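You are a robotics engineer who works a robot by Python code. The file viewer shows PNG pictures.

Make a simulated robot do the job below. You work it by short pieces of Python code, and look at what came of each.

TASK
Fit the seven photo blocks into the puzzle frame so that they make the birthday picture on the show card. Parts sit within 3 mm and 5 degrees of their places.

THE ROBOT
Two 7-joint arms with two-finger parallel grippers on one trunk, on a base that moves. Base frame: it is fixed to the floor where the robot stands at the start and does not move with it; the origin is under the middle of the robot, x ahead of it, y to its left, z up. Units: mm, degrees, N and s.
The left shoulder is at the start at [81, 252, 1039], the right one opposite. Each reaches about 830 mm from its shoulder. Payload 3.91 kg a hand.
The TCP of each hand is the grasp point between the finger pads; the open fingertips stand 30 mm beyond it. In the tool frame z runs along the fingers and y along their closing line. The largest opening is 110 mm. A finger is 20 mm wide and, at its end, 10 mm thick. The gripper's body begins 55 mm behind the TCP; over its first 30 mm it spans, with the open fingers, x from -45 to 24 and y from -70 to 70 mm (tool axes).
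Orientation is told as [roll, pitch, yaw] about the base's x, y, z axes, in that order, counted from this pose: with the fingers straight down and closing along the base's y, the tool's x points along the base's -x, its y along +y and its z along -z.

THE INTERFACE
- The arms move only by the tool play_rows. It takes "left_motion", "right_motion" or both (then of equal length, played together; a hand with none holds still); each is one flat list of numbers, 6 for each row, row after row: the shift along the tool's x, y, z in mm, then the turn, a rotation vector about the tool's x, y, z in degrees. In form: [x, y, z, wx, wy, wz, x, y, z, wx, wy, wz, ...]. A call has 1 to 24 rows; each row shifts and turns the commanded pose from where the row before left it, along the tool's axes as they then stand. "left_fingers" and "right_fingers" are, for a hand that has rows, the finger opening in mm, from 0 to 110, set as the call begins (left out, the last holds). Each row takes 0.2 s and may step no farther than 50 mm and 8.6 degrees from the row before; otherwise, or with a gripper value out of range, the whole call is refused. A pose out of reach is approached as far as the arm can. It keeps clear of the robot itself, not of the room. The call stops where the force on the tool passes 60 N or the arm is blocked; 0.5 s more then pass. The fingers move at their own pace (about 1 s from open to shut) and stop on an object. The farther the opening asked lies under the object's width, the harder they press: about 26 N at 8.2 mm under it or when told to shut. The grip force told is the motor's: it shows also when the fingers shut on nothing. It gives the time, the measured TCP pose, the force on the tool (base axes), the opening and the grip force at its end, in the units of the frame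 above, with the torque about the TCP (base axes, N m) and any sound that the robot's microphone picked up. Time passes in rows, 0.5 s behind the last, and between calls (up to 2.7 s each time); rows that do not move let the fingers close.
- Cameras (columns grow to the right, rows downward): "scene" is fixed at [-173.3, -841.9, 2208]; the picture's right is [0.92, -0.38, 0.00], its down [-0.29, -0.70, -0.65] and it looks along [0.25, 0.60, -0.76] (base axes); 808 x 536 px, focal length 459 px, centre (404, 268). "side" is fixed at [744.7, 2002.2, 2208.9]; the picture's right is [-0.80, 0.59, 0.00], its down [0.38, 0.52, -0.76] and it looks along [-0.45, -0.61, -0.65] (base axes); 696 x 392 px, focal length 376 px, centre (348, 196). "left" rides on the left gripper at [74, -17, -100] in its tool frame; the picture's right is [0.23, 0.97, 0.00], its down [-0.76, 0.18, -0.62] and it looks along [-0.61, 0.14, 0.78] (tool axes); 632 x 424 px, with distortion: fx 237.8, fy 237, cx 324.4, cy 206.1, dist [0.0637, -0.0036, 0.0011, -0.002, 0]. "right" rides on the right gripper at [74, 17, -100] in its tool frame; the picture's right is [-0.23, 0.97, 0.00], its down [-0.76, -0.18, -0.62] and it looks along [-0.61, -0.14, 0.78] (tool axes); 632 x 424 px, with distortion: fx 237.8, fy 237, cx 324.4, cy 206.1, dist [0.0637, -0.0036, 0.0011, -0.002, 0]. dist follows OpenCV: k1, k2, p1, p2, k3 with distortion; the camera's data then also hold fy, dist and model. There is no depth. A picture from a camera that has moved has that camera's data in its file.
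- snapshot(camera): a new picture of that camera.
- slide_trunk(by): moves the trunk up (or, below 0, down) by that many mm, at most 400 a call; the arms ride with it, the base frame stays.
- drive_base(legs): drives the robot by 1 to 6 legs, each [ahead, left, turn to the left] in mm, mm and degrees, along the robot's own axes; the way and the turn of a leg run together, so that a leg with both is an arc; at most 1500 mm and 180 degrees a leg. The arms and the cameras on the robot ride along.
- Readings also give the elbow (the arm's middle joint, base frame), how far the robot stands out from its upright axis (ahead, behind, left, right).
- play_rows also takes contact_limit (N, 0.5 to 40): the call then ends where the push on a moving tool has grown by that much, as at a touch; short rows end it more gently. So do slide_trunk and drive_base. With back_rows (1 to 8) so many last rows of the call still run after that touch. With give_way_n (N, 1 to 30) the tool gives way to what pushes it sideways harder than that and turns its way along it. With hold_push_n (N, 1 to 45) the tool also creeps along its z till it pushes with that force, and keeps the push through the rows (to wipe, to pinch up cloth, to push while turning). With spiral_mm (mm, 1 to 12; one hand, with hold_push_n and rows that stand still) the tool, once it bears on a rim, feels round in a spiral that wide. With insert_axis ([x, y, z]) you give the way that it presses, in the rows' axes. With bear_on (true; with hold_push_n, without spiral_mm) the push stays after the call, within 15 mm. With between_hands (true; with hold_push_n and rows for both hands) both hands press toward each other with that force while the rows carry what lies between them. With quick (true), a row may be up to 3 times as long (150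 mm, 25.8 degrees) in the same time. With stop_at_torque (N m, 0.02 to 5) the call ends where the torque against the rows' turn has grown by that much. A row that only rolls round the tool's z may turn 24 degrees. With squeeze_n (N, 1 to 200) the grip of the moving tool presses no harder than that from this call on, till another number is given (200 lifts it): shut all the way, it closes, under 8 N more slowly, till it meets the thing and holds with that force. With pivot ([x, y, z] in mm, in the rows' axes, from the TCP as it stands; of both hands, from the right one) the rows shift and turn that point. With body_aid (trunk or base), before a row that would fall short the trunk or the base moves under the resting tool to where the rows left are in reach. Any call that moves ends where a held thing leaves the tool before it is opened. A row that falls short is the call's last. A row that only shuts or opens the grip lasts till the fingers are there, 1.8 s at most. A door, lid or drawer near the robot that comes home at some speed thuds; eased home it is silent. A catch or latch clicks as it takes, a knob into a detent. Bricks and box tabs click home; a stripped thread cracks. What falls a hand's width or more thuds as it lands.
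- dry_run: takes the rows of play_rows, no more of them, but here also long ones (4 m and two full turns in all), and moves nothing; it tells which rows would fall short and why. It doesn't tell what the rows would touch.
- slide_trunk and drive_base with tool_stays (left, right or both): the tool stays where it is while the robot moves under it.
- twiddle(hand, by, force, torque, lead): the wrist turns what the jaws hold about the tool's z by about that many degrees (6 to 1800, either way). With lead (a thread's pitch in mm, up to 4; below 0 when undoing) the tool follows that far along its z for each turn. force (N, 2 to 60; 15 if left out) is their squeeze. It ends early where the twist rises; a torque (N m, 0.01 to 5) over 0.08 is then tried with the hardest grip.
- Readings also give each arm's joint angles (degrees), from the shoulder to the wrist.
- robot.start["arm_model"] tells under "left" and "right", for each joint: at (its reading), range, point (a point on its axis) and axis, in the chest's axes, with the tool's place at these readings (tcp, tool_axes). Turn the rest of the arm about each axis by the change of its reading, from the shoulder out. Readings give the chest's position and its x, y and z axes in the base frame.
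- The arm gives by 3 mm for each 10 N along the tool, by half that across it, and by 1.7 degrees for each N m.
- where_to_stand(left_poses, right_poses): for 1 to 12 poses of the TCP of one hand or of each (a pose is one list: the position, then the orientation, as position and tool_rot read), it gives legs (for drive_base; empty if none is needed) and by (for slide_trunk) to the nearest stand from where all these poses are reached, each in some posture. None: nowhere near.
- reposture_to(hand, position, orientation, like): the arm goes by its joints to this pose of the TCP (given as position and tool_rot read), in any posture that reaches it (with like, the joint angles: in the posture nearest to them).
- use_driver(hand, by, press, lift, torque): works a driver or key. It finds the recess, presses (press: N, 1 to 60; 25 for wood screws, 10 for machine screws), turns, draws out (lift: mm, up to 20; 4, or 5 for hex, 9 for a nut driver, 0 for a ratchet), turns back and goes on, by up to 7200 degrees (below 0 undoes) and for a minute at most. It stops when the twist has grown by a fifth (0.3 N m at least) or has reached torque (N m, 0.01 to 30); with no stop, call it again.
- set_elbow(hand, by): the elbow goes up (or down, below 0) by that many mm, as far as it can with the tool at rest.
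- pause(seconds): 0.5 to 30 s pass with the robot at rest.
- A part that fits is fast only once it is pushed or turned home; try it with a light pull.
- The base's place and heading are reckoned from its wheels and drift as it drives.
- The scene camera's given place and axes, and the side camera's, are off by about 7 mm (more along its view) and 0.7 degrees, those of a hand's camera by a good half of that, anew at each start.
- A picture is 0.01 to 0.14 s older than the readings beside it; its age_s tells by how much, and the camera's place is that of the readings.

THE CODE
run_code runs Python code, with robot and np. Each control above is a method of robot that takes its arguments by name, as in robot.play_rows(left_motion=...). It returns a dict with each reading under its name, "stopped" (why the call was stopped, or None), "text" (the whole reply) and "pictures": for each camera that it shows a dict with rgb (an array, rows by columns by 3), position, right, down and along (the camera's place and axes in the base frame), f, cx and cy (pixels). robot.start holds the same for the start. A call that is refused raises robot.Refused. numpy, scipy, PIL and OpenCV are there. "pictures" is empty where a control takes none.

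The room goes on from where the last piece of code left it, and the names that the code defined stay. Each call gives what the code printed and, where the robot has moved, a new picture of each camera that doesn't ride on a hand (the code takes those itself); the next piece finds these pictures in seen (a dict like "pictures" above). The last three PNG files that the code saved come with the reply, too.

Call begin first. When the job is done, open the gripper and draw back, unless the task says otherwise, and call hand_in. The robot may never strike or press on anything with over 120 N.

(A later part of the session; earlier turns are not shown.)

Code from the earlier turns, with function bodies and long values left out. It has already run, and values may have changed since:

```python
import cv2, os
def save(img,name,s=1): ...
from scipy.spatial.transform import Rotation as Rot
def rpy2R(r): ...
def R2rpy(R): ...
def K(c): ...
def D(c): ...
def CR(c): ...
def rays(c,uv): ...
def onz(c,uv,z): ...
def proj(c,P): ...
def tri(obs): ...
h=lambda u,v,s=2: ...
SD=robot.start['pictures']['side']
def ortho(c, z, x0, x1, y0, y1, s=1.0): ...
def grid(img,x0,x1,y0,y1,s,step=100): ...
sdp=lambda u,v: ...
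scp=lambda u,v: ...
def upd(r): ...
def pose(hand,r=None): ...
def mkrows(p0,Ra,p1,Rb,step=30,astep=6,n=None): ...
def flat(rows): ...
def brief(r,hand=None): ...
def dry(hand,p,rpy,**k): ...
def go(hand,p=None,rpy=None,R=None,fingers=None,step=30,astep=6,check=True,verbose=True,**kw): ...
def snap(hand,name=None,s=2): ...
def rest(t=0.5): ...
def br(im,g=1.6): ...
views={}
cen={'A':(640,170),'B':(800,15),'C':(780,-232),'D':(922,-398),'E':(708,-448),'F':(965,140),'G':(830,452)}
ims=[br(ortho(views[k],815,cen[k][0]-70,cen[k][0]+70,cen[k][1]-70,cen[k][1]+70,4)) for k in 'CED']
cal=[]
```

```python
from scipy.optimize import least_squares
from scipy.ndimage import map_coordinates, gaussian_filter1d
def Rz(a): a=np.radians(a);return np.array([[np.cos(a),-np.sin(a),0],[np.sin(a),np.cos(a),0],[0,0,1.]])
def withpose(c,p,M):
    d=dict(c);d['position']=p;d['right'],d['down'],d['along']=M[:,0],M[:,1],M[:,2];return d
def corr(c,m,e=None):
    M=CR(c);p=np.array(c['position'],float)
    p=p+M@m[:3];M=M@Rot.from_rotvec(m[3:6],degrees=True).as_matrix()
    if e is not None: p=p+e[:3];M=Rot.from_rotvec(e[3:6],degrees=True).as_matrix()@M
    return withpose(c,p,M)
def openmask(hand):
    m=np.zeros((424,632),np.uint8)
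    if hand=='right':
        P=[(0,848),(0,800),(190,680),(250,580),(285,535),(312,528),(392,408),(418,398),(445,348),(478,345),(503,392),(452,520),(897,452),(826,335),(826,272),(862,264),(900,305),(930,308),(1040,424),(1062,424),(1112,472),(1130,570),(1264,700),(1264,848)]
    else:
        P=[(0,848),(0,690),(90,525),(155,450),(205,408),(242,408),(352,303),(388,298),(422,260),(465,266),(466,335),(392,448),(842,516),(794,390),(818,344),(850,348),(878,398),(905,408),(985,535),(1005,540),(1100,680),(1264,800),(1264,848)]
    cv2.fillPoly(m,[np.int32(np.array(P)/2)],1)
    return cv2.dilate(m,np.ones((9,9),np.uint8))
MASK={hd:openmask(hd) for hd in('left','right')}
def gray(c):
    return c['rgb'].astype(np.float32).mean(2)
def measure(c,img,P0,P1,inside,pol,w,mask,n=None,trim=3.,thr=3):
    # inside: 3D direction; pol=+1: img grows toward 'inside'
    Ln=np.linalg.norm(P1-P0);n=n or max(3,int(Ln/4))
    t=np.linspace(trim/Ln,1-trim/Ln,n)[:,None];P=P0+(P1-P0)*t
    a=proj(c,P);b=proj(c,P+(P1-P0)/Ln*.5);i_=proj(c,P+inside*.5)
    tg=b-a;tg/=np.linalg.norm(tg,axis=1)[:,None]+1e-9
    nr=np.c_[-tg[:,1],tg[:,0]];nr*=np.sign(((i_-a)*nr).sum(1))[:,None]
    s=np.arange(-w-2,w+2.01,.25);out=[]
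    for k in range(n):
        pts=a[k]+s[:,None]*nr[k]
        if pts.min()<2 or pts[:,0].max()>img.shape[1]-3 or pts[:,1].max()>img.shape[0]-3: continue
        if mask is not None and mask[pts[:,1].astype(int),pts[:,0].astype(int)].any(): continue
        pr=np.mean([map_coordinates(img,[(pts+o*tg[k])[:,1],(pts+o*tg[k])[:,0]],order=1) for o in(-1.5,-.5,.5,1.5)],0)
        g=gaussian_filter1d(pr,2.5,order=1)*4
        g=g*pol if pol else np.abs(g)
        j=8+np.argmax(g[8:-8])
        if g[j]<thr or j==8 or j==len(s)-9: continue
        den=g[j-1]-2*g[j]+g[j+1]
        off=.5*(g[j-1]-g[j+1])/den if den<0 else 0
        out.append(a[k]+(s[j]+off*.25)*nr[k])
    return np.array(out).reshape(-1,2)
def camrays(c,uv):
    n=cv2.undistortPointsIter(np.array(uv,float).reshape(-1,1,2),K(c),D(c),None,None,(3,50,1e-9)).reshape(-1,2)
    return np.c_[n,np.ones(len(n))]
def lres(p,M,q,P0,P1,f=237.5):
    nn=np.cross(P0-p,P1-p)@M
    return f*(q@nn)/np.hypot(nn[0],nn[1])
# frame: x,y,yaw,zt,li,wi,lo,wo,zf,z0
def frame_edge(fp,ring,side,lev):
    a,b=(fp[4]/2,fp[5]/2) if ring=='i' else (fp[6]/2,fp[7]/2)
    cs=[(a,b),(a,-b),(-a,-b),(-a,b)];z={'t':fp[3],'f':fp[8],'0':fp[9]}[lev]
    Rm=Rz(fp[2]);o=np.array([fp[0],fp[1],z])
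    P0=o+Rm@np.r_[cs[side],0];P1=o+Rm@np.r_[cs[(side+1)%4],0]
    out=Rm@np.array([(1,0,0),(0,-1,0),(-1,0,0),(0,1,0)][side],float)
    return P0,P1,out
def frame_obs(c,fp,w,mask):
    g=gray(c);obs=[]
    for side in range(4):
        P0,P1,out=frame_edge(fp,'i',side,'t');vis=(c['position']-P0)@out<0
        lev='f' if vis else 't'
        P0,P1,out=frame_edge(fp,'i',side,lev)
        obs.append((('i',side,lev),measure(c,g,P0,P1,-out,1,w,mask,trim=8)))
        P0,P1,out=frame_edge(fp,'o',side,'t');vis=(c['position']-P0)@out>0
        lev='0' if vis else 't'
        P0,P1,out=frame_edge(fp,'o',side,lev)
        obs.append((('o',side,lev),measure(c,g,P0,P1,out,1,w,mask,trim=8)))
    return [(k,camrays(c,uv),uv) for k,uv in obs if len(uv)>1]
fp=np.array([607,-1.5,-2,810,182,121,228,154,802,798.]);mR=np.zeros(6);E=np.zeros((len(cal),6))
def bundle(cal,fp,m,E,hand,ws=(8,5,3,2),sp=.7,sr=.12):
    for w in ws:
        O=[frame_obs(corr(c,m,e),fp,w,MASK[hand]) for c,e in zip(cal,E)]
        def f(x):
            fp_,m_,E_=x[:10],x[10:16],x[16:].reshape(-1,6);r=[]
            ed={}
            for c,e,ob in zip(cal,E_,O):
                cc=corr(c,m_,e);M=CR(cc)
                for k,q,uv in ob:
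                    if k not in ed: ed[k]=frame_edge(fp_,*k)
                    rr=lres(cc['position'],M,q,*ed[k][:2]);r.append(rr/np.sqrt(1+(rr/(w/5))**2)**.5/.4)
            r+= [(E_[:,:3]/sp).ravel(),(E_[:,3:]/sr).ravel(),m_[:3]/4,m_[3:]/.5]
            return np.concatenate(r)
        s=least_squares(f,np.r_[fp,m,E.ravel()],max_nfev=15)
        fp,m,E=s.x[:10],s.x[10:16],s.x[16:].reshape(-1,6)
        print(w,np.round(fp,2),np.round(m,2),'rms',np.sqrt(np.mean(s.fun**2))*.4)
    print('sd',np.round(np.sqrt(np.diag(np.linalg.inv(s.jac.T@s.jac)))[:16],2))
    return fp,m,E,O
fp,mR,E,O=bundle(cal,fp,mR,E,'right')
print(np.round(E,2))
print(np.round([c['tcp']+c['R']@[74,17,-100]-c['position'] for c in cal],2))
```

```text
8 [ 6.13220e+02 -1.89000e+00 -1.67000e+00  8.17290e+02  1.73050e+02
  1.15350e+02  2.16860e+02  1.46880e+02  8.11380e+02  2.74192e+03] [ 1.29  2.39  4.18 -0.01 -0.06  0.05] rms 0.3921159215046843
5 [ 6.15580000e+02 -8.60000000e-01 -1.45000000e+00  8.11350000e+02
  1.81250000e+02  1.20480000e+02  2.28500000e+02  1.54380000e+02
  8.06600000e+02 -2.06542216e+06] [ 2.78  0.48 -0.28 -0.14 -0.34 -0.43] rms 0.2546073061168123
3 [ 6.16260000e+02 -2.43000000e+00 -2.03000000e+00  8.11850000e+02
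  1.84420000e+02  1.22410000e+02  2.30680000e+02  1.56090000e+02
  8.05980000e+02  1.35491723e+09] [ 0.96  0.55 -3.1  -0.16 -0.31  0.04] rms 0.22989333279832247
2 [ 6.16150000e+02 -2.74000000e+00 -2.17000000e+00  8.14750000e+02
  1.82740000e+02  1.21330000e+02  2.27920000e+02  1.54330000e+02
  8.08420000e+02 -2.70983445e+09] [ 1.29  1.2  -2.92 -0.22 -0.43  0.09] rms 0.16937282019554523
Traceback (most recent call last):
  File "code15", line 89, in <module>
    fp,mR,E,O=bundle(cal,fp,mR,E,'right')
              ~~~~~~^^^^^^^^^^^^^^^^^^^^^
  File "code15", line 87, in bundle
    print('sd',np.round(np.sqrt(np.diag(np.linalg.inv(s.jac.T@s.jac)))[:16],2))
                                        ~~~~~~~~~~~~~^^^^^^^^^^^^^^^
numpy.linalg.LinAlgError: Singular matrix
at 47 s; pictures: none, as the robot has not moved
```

```python
np.set_printoptions(suppress=True,linewidth=160)
def bundle(cal,fp,m,E,hand,ws=(8,5,3,2),sp=.7,sr=.12):
    fp0=fp.copy()
    for w in ws:
        O=[frame_obs(corr(c,m,e),fp,w,MASK[hand]) for c,e in zip(cal,E)]
        def f(x):
            fp_,m_,E_=x[:10],x[10:16],x[16:].reshape(-1,6);r=[]
            ed={}
            for c,e,ob in zip(cal,E_,O):
                cc=corr(c,m_,e);M=CR(cc)
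                for k,q,uv in ob:
                    if k not in ed: ed[k]=frame_edge(fp_,*k)
                    rr=lres(cc['position'],M,q,*ed[k][:2]);r.append(rr/np.sqrt(1+(rr/(w/5))**2)**.5/.6)
            r+= [(E_[:,:3]/sp).ravel(),(E_[:,3:]/sr).ravel(),m_[:3]/4,m_[3:]/.5,(fp_-fp0)/5]
            return np.concatenate(r)
        s=least_squares(f,np.r_[fp,m,E.ravel()],max_nfev=15,x_scale=1.0)
        fp,m,E=s.x[:10],s.x[10:16],s.x[16:].reshape(-1,6)
        print(w,np.round(fp,2),np.round(m,2),'rms',np.sqrt(np.mean(s.fun**2))*.6,len(s.fun))
    print('sd',np.round(np.sqrt(np.diag(np.linalg.inv(s.jac.T@s.jac)))[:16],2))
    return fp,m,E,O
fp=np.array([616,-2.7,-2.1,814,182.7,121.5,228,154,808,804.]);mR=np.array([1.3,1.2,-2.9,-.2,-.4,.1]);E=np.zeros((len(cal),6))
fp,mR,E,O=bundle(cal,fp,mR,E,'right',ws=(5,4,3,2,2))
print(np.round(np.c_[E,[c['tcp']+c['R']@[74,17,-100]-c['position'] for c in cal]],2))
def drawseg(im,c,P0,P1,s,col=(255,255,0),off=(0,0)):
    uv=proj(c,P0+(P1-P0)*np.linspace(0,1,12)[:,None])
    if uv.min()<-5e3: return
    cv2.polylines(im,[np.int32(((uv-off+.5)*s-.5)*16)],False,col,1,cv2.LINE_AA,4)
def up(img,s): return cv2.resize(img,None,fx=s,fy=s,interpolation=cv2.INTER_CUBIC)
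ims=[]
for i in (0,3,6,10):
    im=up(br(cal[i]['rgb'][:280,120:520]),2);cc=corr(cal[i],mR,E[i])
    for k,q,uv in O[i]:
        for p in uv: cv2.circle(im,tuple(np.int32((p-[120,0]+.5)*2)),1,(255,0,0),-1)
        drawseg(im,cc,*frame_edge(fp,*k)[:2],2,off=(120,0))
    ims.append(im)
save(np.vstack([np.hstack(ims[:2]),np.hstack(ims[2:])]),'a.png')
```

```text
5 [616.27  -3.19  -2.07 816.09 180.2  121.36 224.81 154.41 809.8  804.  ] [-0.07  0.25 -1.82 -0.33 -0.19  0.16] rms 0.23857857059432386 639
4 [616.72  -2.71  -2.05 814.81 180.28 121.49 224.78 154.45 808.37 804.  ] [ 0.85 -0.96 -1.39 -0.34 -0.28  0.04] rms 0.23033858993189094 660
3 [616.73  -2.7   -2.05 814.7  180.41 121.56 224.87 154.49 808.21 804.  ] [ 0.89 -1.07 -1.43 -0.35 -0.29  0.03] rms 0.20160644868929403 678
2 [616.71  -2.64  -2.04 814.77 180.43 121.53 224.85 154.4  808.2  804.  ] [ 0.86 -1.1  -1.44 -0.36 -0.28  0.04] rms 0.19480088645266228 689
2 [616.71  -2.65  -2.04 814.76 180.42 121.54 224.84 154.41 808.21 804.  ] [ 0.88 -1.1  -1.44 -0.36 -0.29  0.04] rms 0.19493580035726346 686
sd [0.35 0.96 0.45 2.35 1.58 1.06 1.99 1.36 2.35 5.   1.06 1.45 2.11 0.15 0.3  0.36]
[[ 2.2  -0.08  2.03  0.02 -0.35 -0.15 -1.62  1.71  0.53]
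 [-0.54  0.02  0.22 -0.    0.05  0.02 -1.29 -1.5  -1.98]
 [-1.03  0.04  0.55  0.02  0.06  0.    0.13 -0.08 -0.63]
 [-0.96  0.03 -0.25  0.02  0.12 -0.02 -1.49  0.19 -1.04]
 [ 0.4  -0.01 -0.41  0.03 -0.04  0.03  0.45 -0.37 -0.23]
 [-0.53  0.02 -0.37  0.02  0.06 -0.03 -0.35  0.93 -0.53]
 [-0.02  0.   -0.53  0.01  0.01  0.03 -0.35 -0.35 -0.2 ]
 [ 0.63 -0.02 -0.58  0.02 -0.08  0.06 -1.21 -0.54  0.22]
 [-0.46  0.02 -0.6   0.03  0.01  0.02 -0.49 -0.84 -0.12]
 [ 0.11 -0.   -0.07  0.01 -0.02  0.01 -0.51  0.24 -0.64]
 [ 0.02 -0.   -0.02 -0.   -0.    0.   -0.84 -0.87 -0.77]
 [ 0.17 -0.01  0.02  0.   -0.02 -0.01  0.15 -0.94 -1.03]]
at 47 s; pictures: a.png
```

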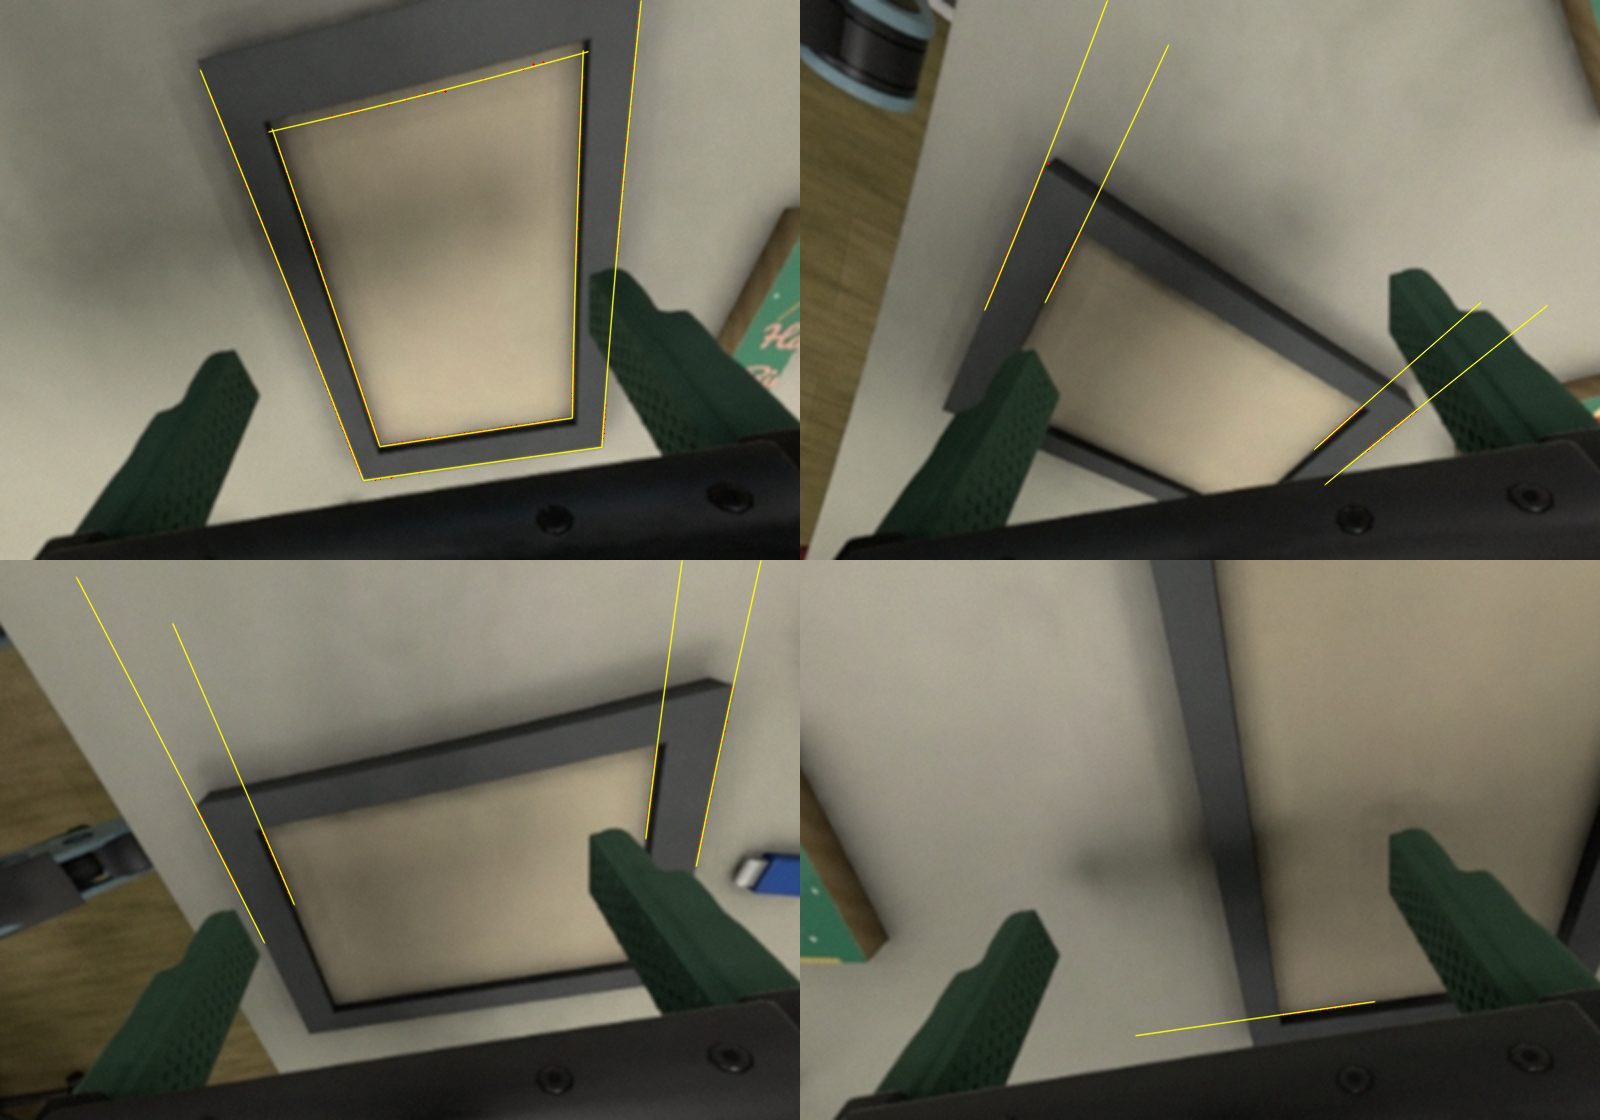

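```python
b=(450,850,-230,250)
ims=[grid(br(ortho(c,812,*b,1)),*b,1) for c in cal[:9]]
save(np.vstack([np.hstack(ims[i:i+3]) for i in (0,3,6)]),'a.png')
s2=robot.snapshot(camera='scene')['pictures']['scene'];d2=robot.snapshot(camera='side')['pictures']['side']
b=(400,1100,-500,500)
save(np.vstack([grid(ortho(SD,810,*b,1),*b,1),grid(ortho(d2,810,*b,1),*b,1)]),'b.png')
```

```text
at 47 s; pictures: a.png, b.png
```

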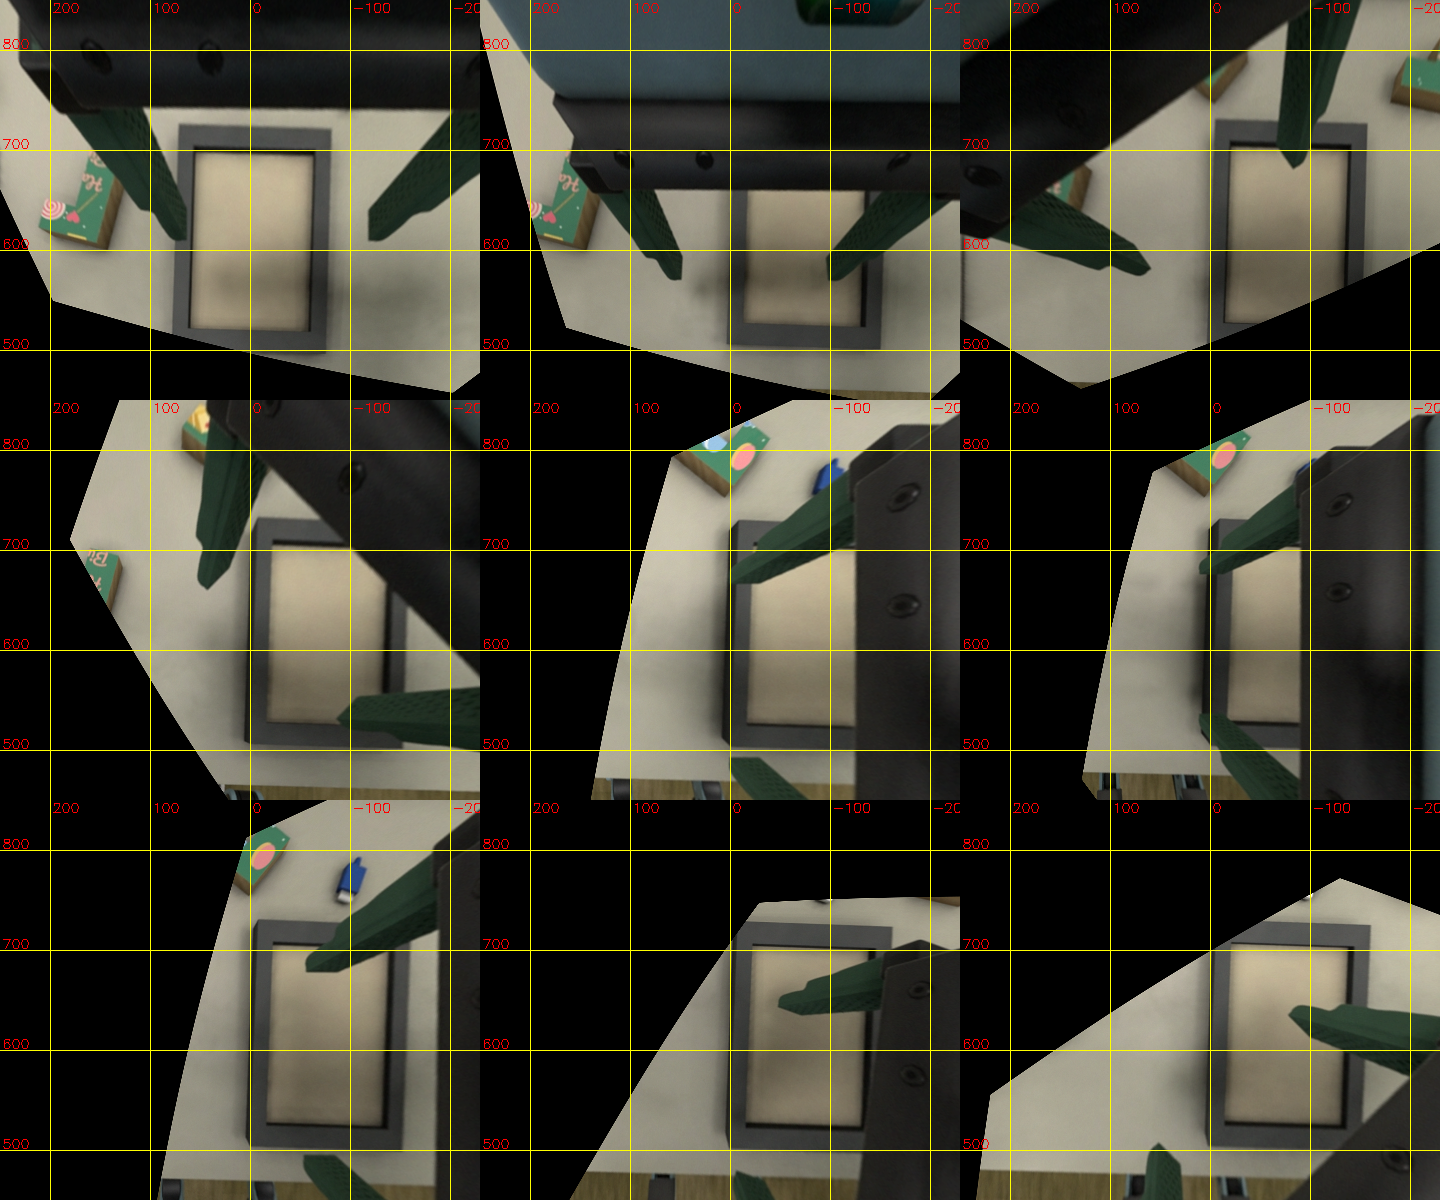

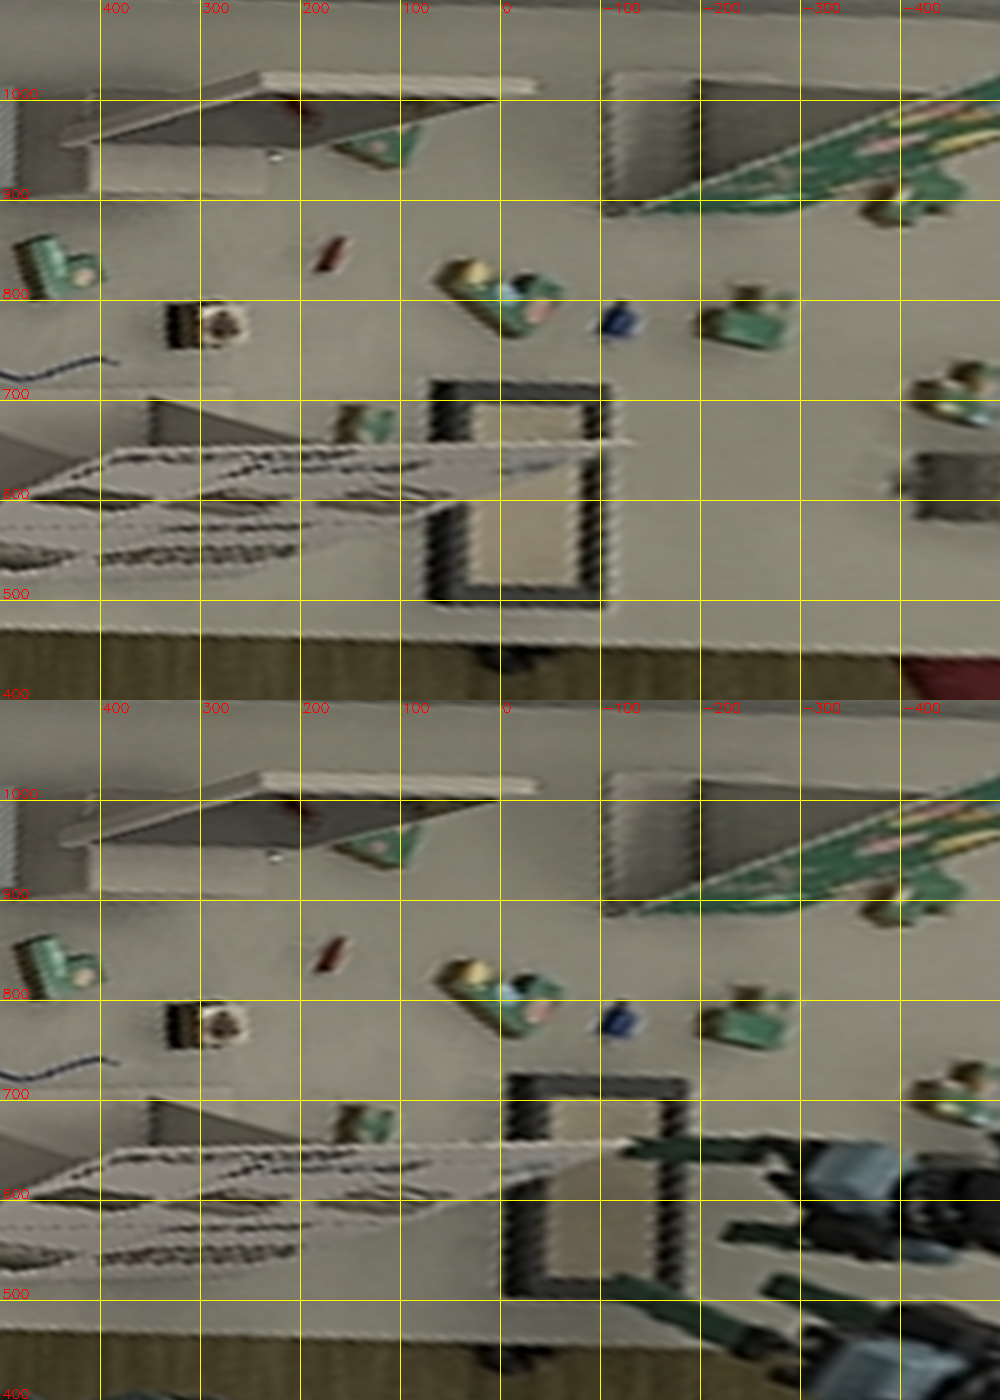

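```python
cal0=cal[0];cal=cal[1:]
fp=np.array([615,-77,-2.0,813,182,121.5,226,154,806,801.]);mR=np.array([1,0,-1.4,-.3,-.3,.0]);E=np.zeros((len(cal),6))
fp,mR,E,O=bundle(cal,fp,mR,E,'right',ws=(7,5,3,2,2))
print(np.round(np.c_[E,[c['tcp']+c['R']@[74,17,-100]-c['position'] for c in cal]],2))
ims=[]
for i in (0,2,5,9):
    im=up(br(cal[i]['rgb'][:280,120:560]),2);cc=corr(cal[i],mR,E[i])
    for k,q,uv in O[i]:
        drawseg(im,cc,*frame_edge(fp,*k)[:2],2,off=(120,0))
        for p in uv: cv2.circle(im,tuple(np.int32((p-[120,0]+.5)*2)),1,(255,0,0),-1)
    ims.append(im)
save(np.vstack([np.hstack(ims[:2]),np.hstack(ims[2:])]),'a.png')
```

```text
7 [614.65 -77.15  -1.91 817.26 180.26 119.91 224.29 152.22 810.32 799.78] [ 0.64 -0.76 -3.08 -0.41 -0.17 -0.17] rms 0.24283175320188755 2189
5 [614.66 -77.15  -1.91 817.24 180.27 119.91 224.27 152.19 810.28 799.72] [ 0.65 -0.76 -3.05 -0.4  -0.17 -0.17] rms 0.24114995005841666 2185
3 [614.64 -77.15  -1.92 817.28 180.31 119.99 224.27 152.19 810.26 799.7 ] [ 0.59 -0.76 -3.08 -0.4  -0.16 -0.16] rms 0.15120656338375432 2196
2 [614.61 -77.19  -1.94 817.23 180.38 120.03 224.34 152.23 810.22 799.64] [ 0.65 -0.77 -3.12 -0.4  -0.18 -0.14] rms 0.1459516290456327 2218
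2 [614.61 -77.19  -1.94 817.24 180.38 120.03 224.34 152.24 810.22 799.65] [ 0.64 -0.77 -3.13 -0.4  -0.18 -0.14] rms 0.14604740444806905 2229
sd [0.54 0.54 0.38 2.01 1.24 0.83 1.54 1.05 2.02 2.05 0.71 1.22 1.88 0.07 0.24 0.3 ]
[[ 0.13 -0.83 -0.32 -0.03 -0.02 -0.02 -1.29 -1.5  -1.98]
 [-0.48  0.55  0.55  0.08 -0.05 -0.04  0.13 -0.08 -0.63]
 [-0.5   0.08 -0.25  0.1  -0.01 -0.07 -1.49  0.19 -1.04]
 [ 0.51  0.15 -0.16 -0.02 -0.07  0.02  0.45 -0.37 -0.23]
 [-0.34  0.16 -0.12 -0.02  0.06  0.   -0.35  0.93 -0.53]
 [ 0.28  0.27 -0.04  0.08 -0.02  0.03 -0.35 -0.35 -0.2 ]
 [ 0.67 -0.39 -0.03  0.12 -0.02  0.05 -1.21 -0.54  0.22]
 [-0.45 -0.82 -0.39  0.02  0.07  0.05 -0.49 -0.84 -0.12]
 [ 0.03  0.54  0.08  0.08  0.05  0.03 -0.51  0.24 -0.64]
 [-0.09  0.45  0.33 -0.04  0.02 -0.04 -0.84 -0.87 -0.77]
 [ 0.25 -0.15  0.21  0.01  0.01 -0.03  0.15 -0.94 -1.03]]
at 47 s; pictures: a.png
```

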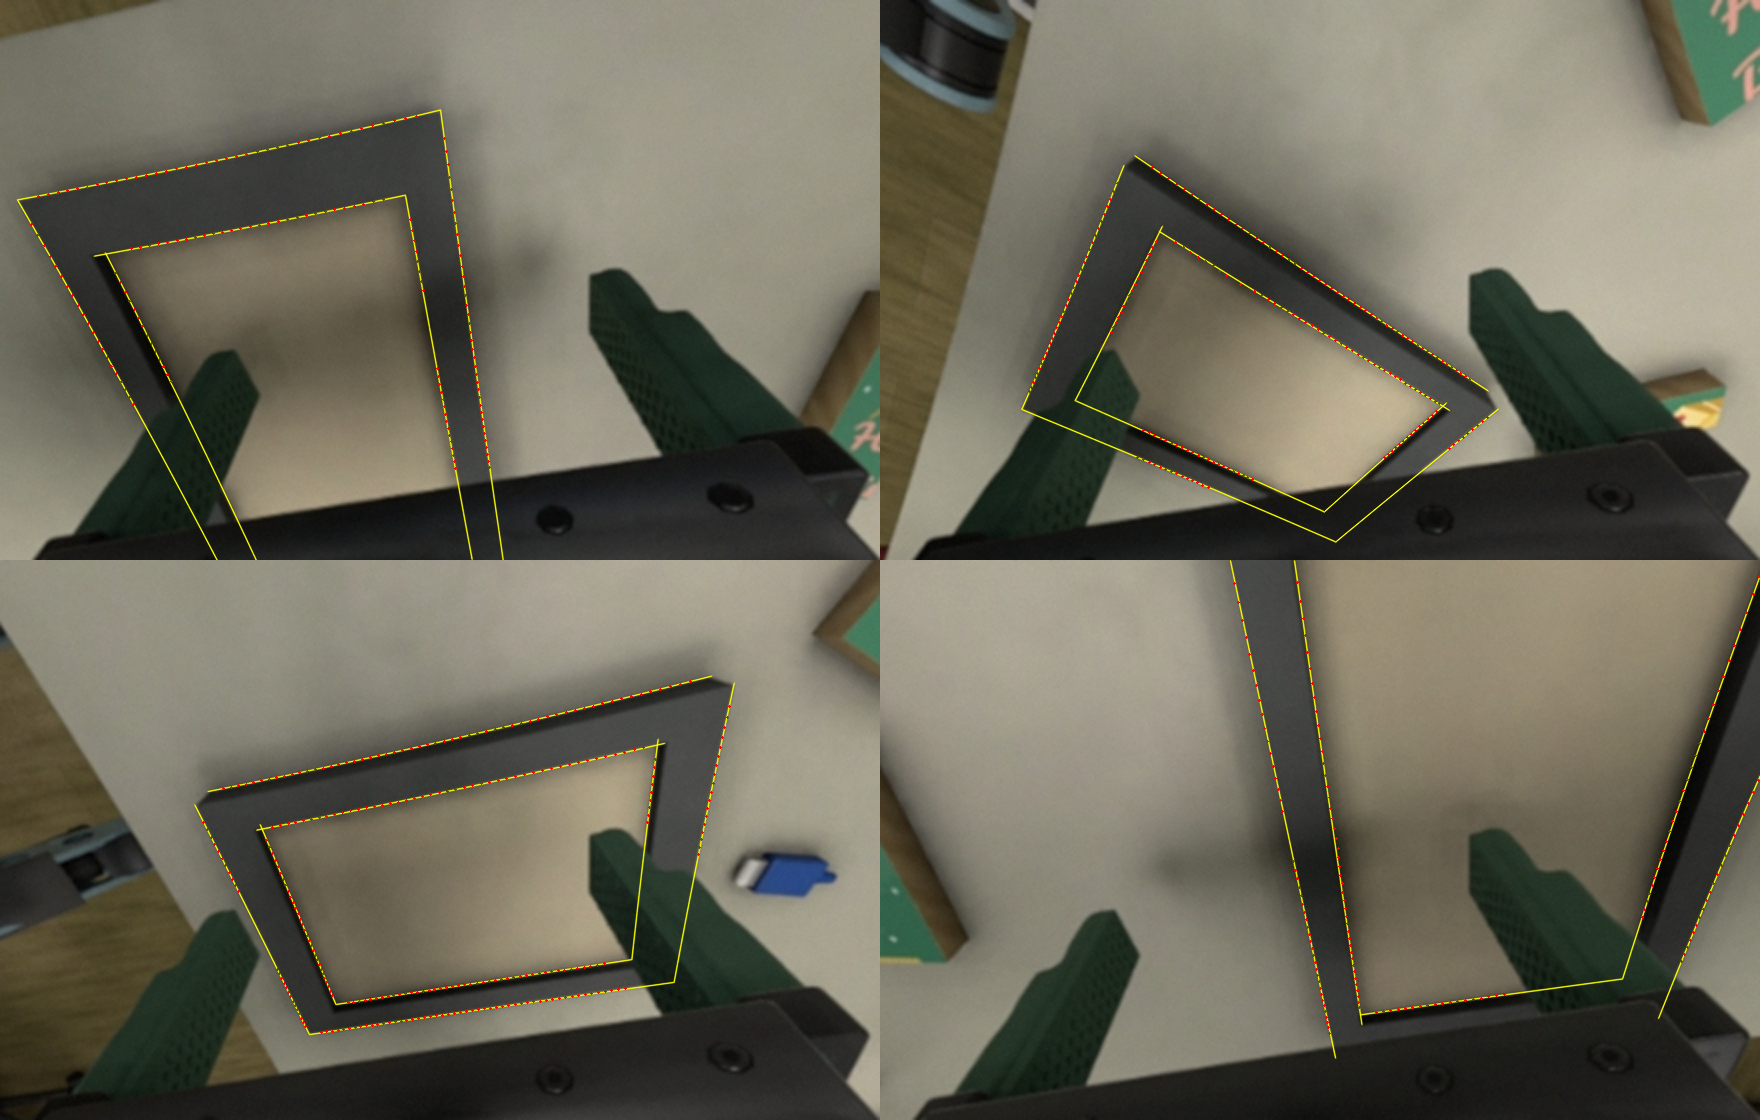

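```python
CELLS={'A':[(2,0),(2,1),(3,0),(4,0)],'B':[(0,2),(0,3),(1,3),(2,3)],'C':[(4,1),(5,1),(5,0)],'D':[(3,1),(3,2),(3,3),(4,2)],'E':[(1,1),(1,2),(2,2)],'F':[(0,0),(0,1),(1,0)],'G':[(4,3),(5,3),(5,2)]}
def outline(cells):
    # CCW polygon in (X up, Y left), cell units, origin = puzzle centre
    ed=set()
    for r_,c_ in cells:
        X,Y=2.5-r_,1.5-c_
        q=[(X-.5,Y-.5),(X+.5,Y-.5),(X+.5,Y+.5),(X-.5,Y+.5)]
        for i in range(4):
            e=(q[i],q[(i+1)%4])
            if (e[1],e[0]) in ed: ed.remove((e[1],e[0]))
            else: ed.add(e)
    nx=dict(ed);p=min(nx);P=[p]
    while nx[P[-1]]!=p: P.append(nx[P[-1]])
    P=np.array(P);a=P-np.roll(P,1,0);b=np.roll(P,-1,0)-P
    return P[np.abs(a[:,0]*b[:,1]-a[:,1]*b[:,0])>0]
OUT={k:outline(v) for k,v in CELLS.items()}
CEN={k:np.mean([(2.5-r_,1.5-c_) for r_,c_ in v],0) for k,v in CELLS.items()}
def poly(k,cs,gap):
    P=(OUT[k]-CEN[k])*cs
    a=P-np.roll(P,1,0);b=np.roll(P,-1,0)-P
    a/=np.linalg.norm(a,axis=1)[:,None];b/=np.linalg.norm(b,axis=1)[:,None]
    return P+gap*(np.c_[-a[:,1],a[:,0]]+np.c_[-b[:,1],b[:,0]])
def measure_col(c,P0,P1,w,mask,n=None,trim=3.,thr=3,vis=None):
    img=c['rgb'].astype(np.float32)
    Ln=np.linalg.norm(P1-P0);n=n or max(3,int(Ln/2.5))
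    t=np.linspace(trim/Ln,1-trim/Ln,n)[:,None];P=P0+(P1-P0)*t
    a=proj(c,P);b=proj(c,P+(P1-P0)/Ln*.5)
    tg=b-a;tg/=np.linalg.norm(tg,axis=1)[:,None]+1e-9
    nr=np.c_[-tg[:,1],tg[:,0]]
    s=np.arange(-w-2,w+2.01,.25);out=[]
    for k in range(n):
        if vis is not None and not vis(P[k]): continue
        pts=a[k]+s[:,None]*nr[k]
        if pts.min()<2 or pts[:,0].max()>img.shape[1]-3 or pts[:,1].max()>img.shape[0]-3: continue
        if mask is not None and mask[pts[8:-8,1].astype(int),pts[8:-8,0].astype(int)].any(): continue
        g2=0
        pp=pts[None]+np.array([-1,0,1.])[:,None,None]*tg[k]
        pr=cv2.remap(img,pp[...,0].astype(np.float32),pp[...,1].astype(np.float32),cv2.INTER_LINEAR).mean(0)
        g=np.linalg.norm(gaussian_filter1d(pr,2.5,order=1,axis=0)*4,axis=1)
        j=8+np.argmax(g[8:-8])
        if g[j]<thr or j==8 or j==len(s)-9: continue
        den=g[j-1]-2*g[j]+g[j+1]
        off=.5*(g[j-1]-g[j+1])/den if den<0 else 0
        out.append(a[k]+(s[j]+off*.25)*nr[k])
    return np.array(out).reshape(-1,2)
def blk_edge(k,o,Rm,dims,i,lev):
    # o: top face centroid, Rm: block rotation, dims=(cs,gap,th)
    P=poly(k,dims[0],dims[1]);z=0 if lev=='t' else -dims[2]
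    a,b=P[i],P[(i+1)%len(P)];d=(b-a)/np.linalg.norm(b-a)
    return o+Rm@np.r_[a,z],o+Rm@np.r_[b,z],Rm@np.array([d[1],-d[0],0])
def blk_obs(c,k,o,Rm,dims,w,mask,bottom=True):
    obs=[];P=poly(k,dims[0],dims[1]);Pl=np.float32(P)
    cl=Rm.T@(c['position']-o)
    def vis(X):
        x=Rm.T@(X-o);y=x+(cl-x)*(0-x[2])/(cl[2]-x[2])
        return cv2.pointPolygonTest(Pl,(float(y[0]),float(y[1])),True)<-3
    for i in range(len(P)):
        P0,P1,out=blk_edge(k,o,Rm,dims,i,'t')
        dd=(c['position']-P0)@out/abs((c['position']-P0)@Rm[:,2])*dims[2]  # visible side width, mm
        if not(-.5<dd<2.5): obs.append(((i,'t'),measure_col(c,P0,P1,w,mask)))
        if bottom and dd>3.5:
            P0,P1,out=blk_edge(k,o,Rm,dims,i,'b');obs.append(((i,'b'),measure_col(c,P0,P1,w,mask,vis=vis)))
    return [(kk,camrays(c,uv),uv) for kk,uv in obs if len(uv)>1]
def rob(rr,w): return rr/(1+(rr/(w/5))**2)**.25
def drawblk(im,c,k,o,Rm,dims,s,off=(0,0),col=(255,255,0)):
    for i in range(len(OUT[k])): drawseg(im,c,*blk_edge(k,o,Rm,dims,i,'t')[:2],s,col,off)
vs=[corr(cal0,mR)]+[corr(c,mR,e) for c,e in zip(cal,E)]
vs=[vs[i] for i in (1,3,9,10)]
# initial guess for A from the ortho picture
def init_pose(k,pts):
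    # pts: list of (outline point in cell units, world xy)
    A_=np.array([(np.array(p)-CEN[k])*30 for p,_ in pts]);B_=np.array([q for _,q in pts],float)
    a=A_-A_.mean(0);b=B_-B_.mean(0)
    ang=np.degrees(np.arctan2((a[:,0]*b[:,1]-a[:,1]*b[:,0]).sum(),(a*b).sum()))
    return np.r_[B_.mean(0)-Rz(ang)[:2,:2]@A_.mean(0),ang]
b=(580,720,110,250)
save(np.hstack([grid(br(ortho(c,820,*b,3)),*b,3,20) for c in vs]),'a.png')
```

```text
at 47 s; pictures: a.png
```

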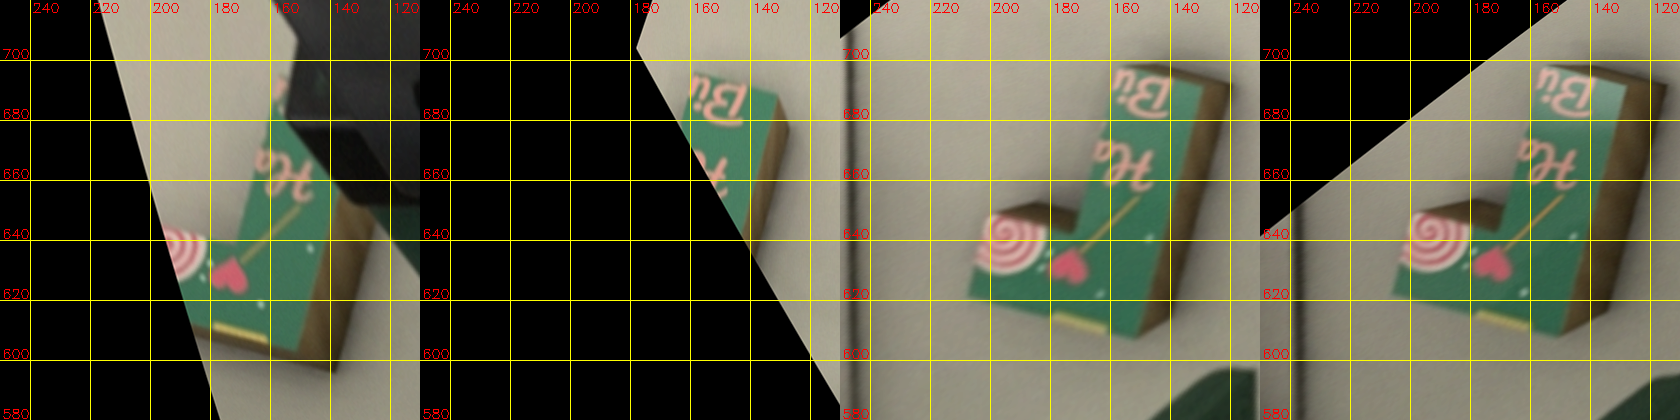

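```python
go('right',[620,0,940],[0,0,-110],verbose=False)
va=[]
for p,rp in [([640,110,900],[0,0,-90]),([630,130,890],[0,0,-45]),([635,140,885],[0,0,0]),([650,130,880],[0,0,40])]:
    go('right',p,rp);rest();va.append(snap('right'))
save(np.vstack([np.hstack([br(c['rgb'][:300]) for c in va[i:i+2]]) for i in (0,2)]),'a.png')
```

```text
t=52.2 stop=None base=[150.2, -1.7, 0.1] chest=[214.1, 0.1, 1053.5]
 right p=[642.2, 108.8, 899.0] rot=[-0.1, 0.1, -89.7] F=[-0.1, 0.1, -0.7] w=110.1 g=0.0 elbow=[556.4, -187.7, 1088.9] q=[132.1, -5.8, -92.8, 73.8, -80.6, 88.9, -11.0]
t=54.6 stop=None base=[150.2, -1.6, 0.1] chest=[214.2, 0.5, 1053.5]
 right p=[628.1, 130.5, 891.6] rot=[0.0, 0.0, -45.0] F=[-0.2, -0.1, -0.5] w=110.1 g=0.0 elbow=[552.1, -168.0, 1080.0] q=[130.0, -9.0, -91.3, 72.4, -83.0, 89.7, -53.6]
t=57.1 stop=None base=[150.2, -1.6, 0.1] chest=[214.2, 0.5, 1053.5]
 right p=[635.4, 139.9, 884.5] rot=[0.1, -0.1, -0.1] F=[0.1, 0.2, 0.0] w=110.1 g=0.0 elbow=[551.2, -157.3, 1069.5] q=[128.3, -11.2, -90.5, 68.5, -85.2, 90.3, -100.1]
t=59.4 stop=None base=[150.2, -1.6, 0.1] chest=[214.2, 0.4, 1053.5]
 right p=[650.3, 129.8, 880.6] rot=[-0.2, 0.1, 39.8] F=[0.9, 0.6, 0.1] w=110.1 g=0.0 elbow=[552.7, -161.0, 1065.6] q=[127.2, -10.3, -90.0, 66.9, -86.4, 91.0, -142.5]
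at 60 s; pictures: scene, side, a.png
```

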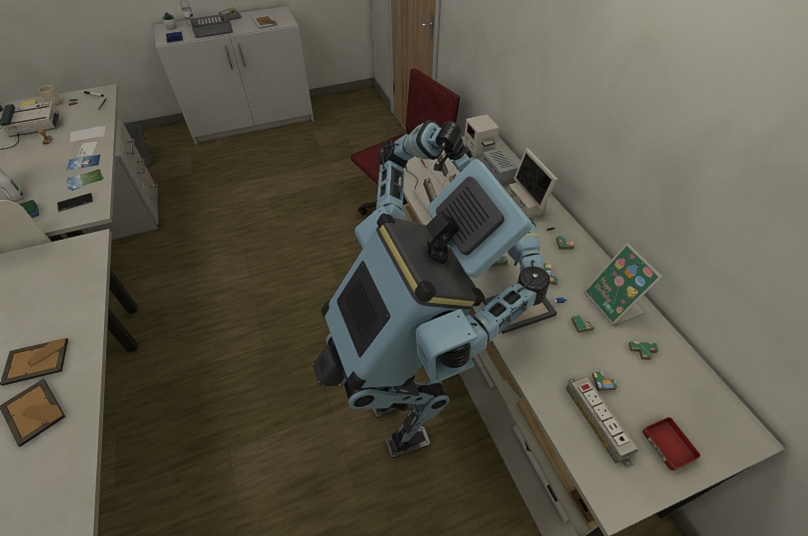

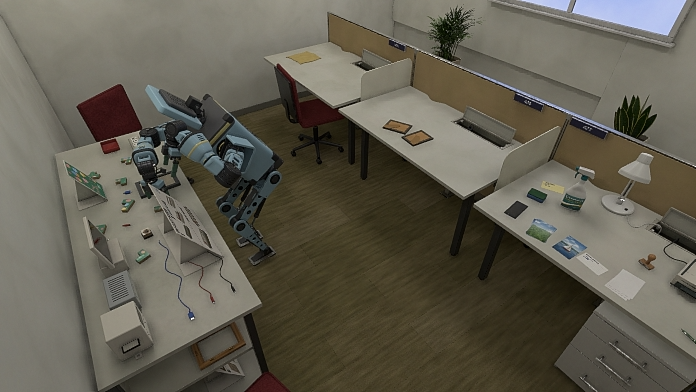

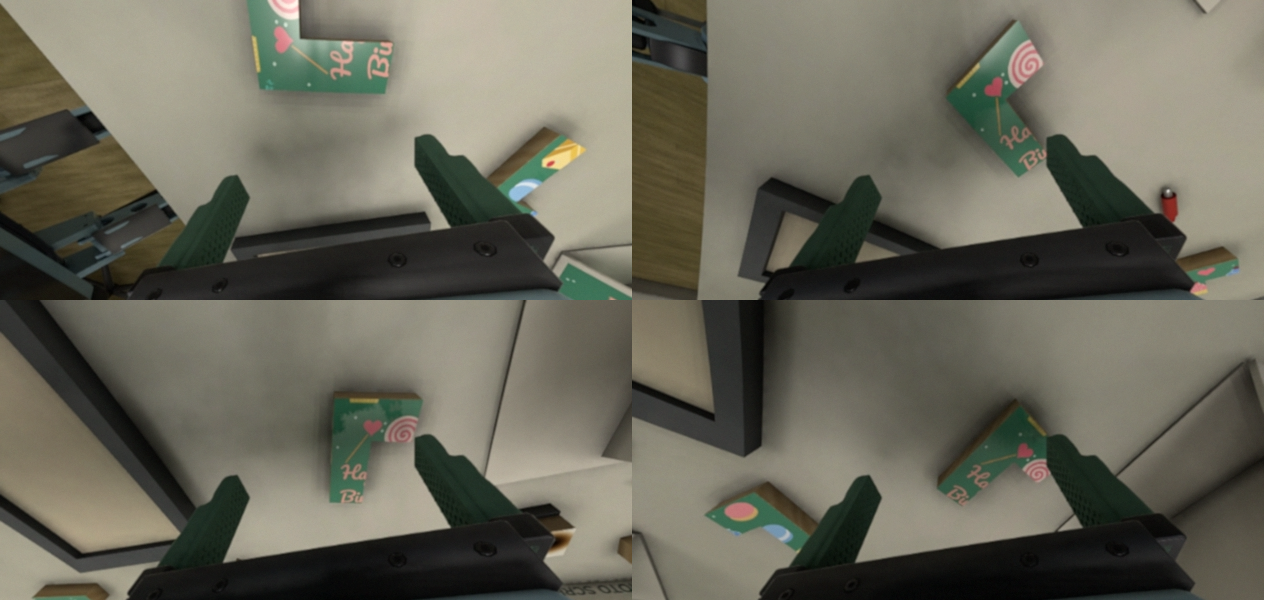

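```python
bA=init_pose('A',[((1,2),(606,151)),((1,0),(619,207)),((-2,2),(690,130))]);print(bA)
allv=cal+va;EE=np.vstack([E,np.zeros((4,6))])
xb=np.r_[bA,822.5,30,.4,22.5] # x,y,yaw,ztop,cs,gap,th
def bundle2(allv,fp,m,E,xb,hand,ws,sp=.45,sr=.06):
    fp0=fp.copy();xb0=xb.copy()
    for w in ws:
        cs_=[corr(c,m,e) for c,e in zip(allv,E)]
        O=[frame_obs(c,fp,w,MASK[hand]) for c in cs_]
        OB=[blk_obs(c,'A',np.r_[xb[:2],xb[3]],Rz(xb[2]),xb[4:],w,MASK[hand]) for c in cs_]
        def f(x):
            fp_,m_,b_,E_=x[:10],x[10:16],x[16:23],x[23:].reshape(-1,6);r=[];ed={}
            for c,e,ob,ob2 in zip(allv,E_,O,OB):
                cc=corr(c,m_,e);M=CR(cc)
                for k,q,uv in ob:
                    if k not in ed: ed[k]=frame_edge(fp_,*k)
                    r.append(rob(lres(cc['position'],M,q,*ed[k][:2]),w)/.6)
                for k,q,uv in ob2:
                    if k not in ed: ed[k]=blk_edge('A',np.r_[b_[:2],b_[3]],Rz(b_[2]),b_[4:],*k)
                    r.append(rob(lres(cc['position'],M,q,*ed[k][:2]),w)/.8)
            r+= [(E_[:,:3]/sp).ravel(),(E_[:,3:]/sr).ravel(),m_[:3]/3,m_[3:]/.4,(fp_-fp0)/10,(b_-xb0)/10]
            return np.concatenate(r)
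        s=least_squares(f,np.r_[fp,m,xb,E.ravel()],max_nfev=12)
        fp,m,xb,E=s.x[:10],s.x[10:16],s.x[16:23],s.x[23:].reshape(-1,6)
        print(w,np.round(fp,2),np.round(m,2),np.round(xb,2),'rms',round(np.sqrt(np.mean(s.fun**2))*.6,3),len(s.fun))
    print('sd',np.round(np.sqrt(np.diag(np.linalg.inv(s.jac.T@s.jac)))[:23],2))
    return fp,m,E,xb,O,OB
fp,mR,EE,xb,O,OB=bundle2(allv,fp,mR,EE,xb,'right',(5,3,2,2))
print(np.round(EE,2))
ims=[]
for i in (9,11,12,13,14,8):
    cc=corr(allv[i],mR,EE[i]);o=np.r_[xb[:2],xb[3]];u=np.clip(np.int32(proj(cc,o)[0]-90),0,440)
    im=up(br(cc['rgb'][u[1]:u[1]+180,u[0]:u[0]+180]),3)
    for k,q,uv in OB[i]:
        drawseg(im,cc,*blk_edge('A',o,Rz(xb[2]),xb[4:],*k)[:2],3,off=u)
        for p in uv: cv2.circle(im,tuple(np.int32((p-u+.5)*3)),1,(255,0,0),-1)
    ims.append(im)
save(np.vstack([np.hstack(ims[:3]),np.hstack(ims[3:])]),'a.png')
```

```text
[646.21187948 163.32127383 166.31469341]
5 [614.67 -77.2   -1.93 819.74 180.18 119.92 224.06 152.02 812.67 801.61] [ 0.61  0.61 -4.77 -0.39 -0.18 -0.14] [646.27 165.56 165.25 818.78  29.92   0.28  17.57] rms 0.338 3368
3 [614.68 -77.12  -1.93 819.82 180.07 119.88 223.87 151.87 812.73 801.63] [ 0.61  0.52 -4.69 -0.41 -0.17 -0.15] [646.17 165.66 165.23 818.53  29.88   0.22  17.44] rms 0.207 3455
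2 [614.65 -77.14  -1.95 819.75 180.09 119.9  223.89 151.89 812.66 801.56] [ 0.61  0.48 -4.67 -0.41 -0.17 -0.13] [646.2  165.69 165.23 818.5   29.89   0.19  17.44] rms 0.169 3443
2 [614.64 -77.14  -1.95 819.74 180.1  119.9  223.89 151.89 812.65 801.56] [ 0.61  0.48 -4.66 -0.41 -0.18 -0.13] [646.2  165.69 165.22 818.49  29.89   0.19  17.44] rms 0.168 3434
sd [0.27 0.26 0.12 1.7  0.38 0.26 0.47 0.32 1.7  1.71 0.24 1.03 1.31 0.04 0.08 0.1  0.32 0.31 0.14 1.7  0.09 0.06 0.13]
[[ 0.02 -0.83 -0.22 -0.05  0.   -0.  ]
 [-0.24  0.59  0.68  0.06 -0.03 -0.02]
 [-0.3   0.18 -0.47  0.02  0.   -0.05]
 [ 0.62  0.03 -0.01 -0.   -0.05  0.03]
 [-0.36  0.07  0.14 -0.01  0.04  0.01]
 [ 0.34  0.33 -0.02  0.04 -0.02  0.03]
 [ 0.36 -0.12  0.    0.05 -0.    0.03]
 [-0.5  -0.79 -0.32 -0.01  0.05  0.03]
 [-0.07  0.46  0.18  0.07  0.04  0.01]
 [-0.25  0.31  0.51 -0.01  0.02 -0.01]
 [ 0.19 -0.09  0.27  0.    0.   -0.01]
 [ 0.41  0.05 -0.44  0.03 -0.04 -0.01]
 [-0.44  0.17 -0.63  0.04  0.01 -0.01]
 [ 0.24 -0.01  0.12  0.03 -0.03 -0.  ]
 [-0.03 -0.36  0.21 -0.02  0.01 -0.01]]
at 60 s; pictures: a.png
```

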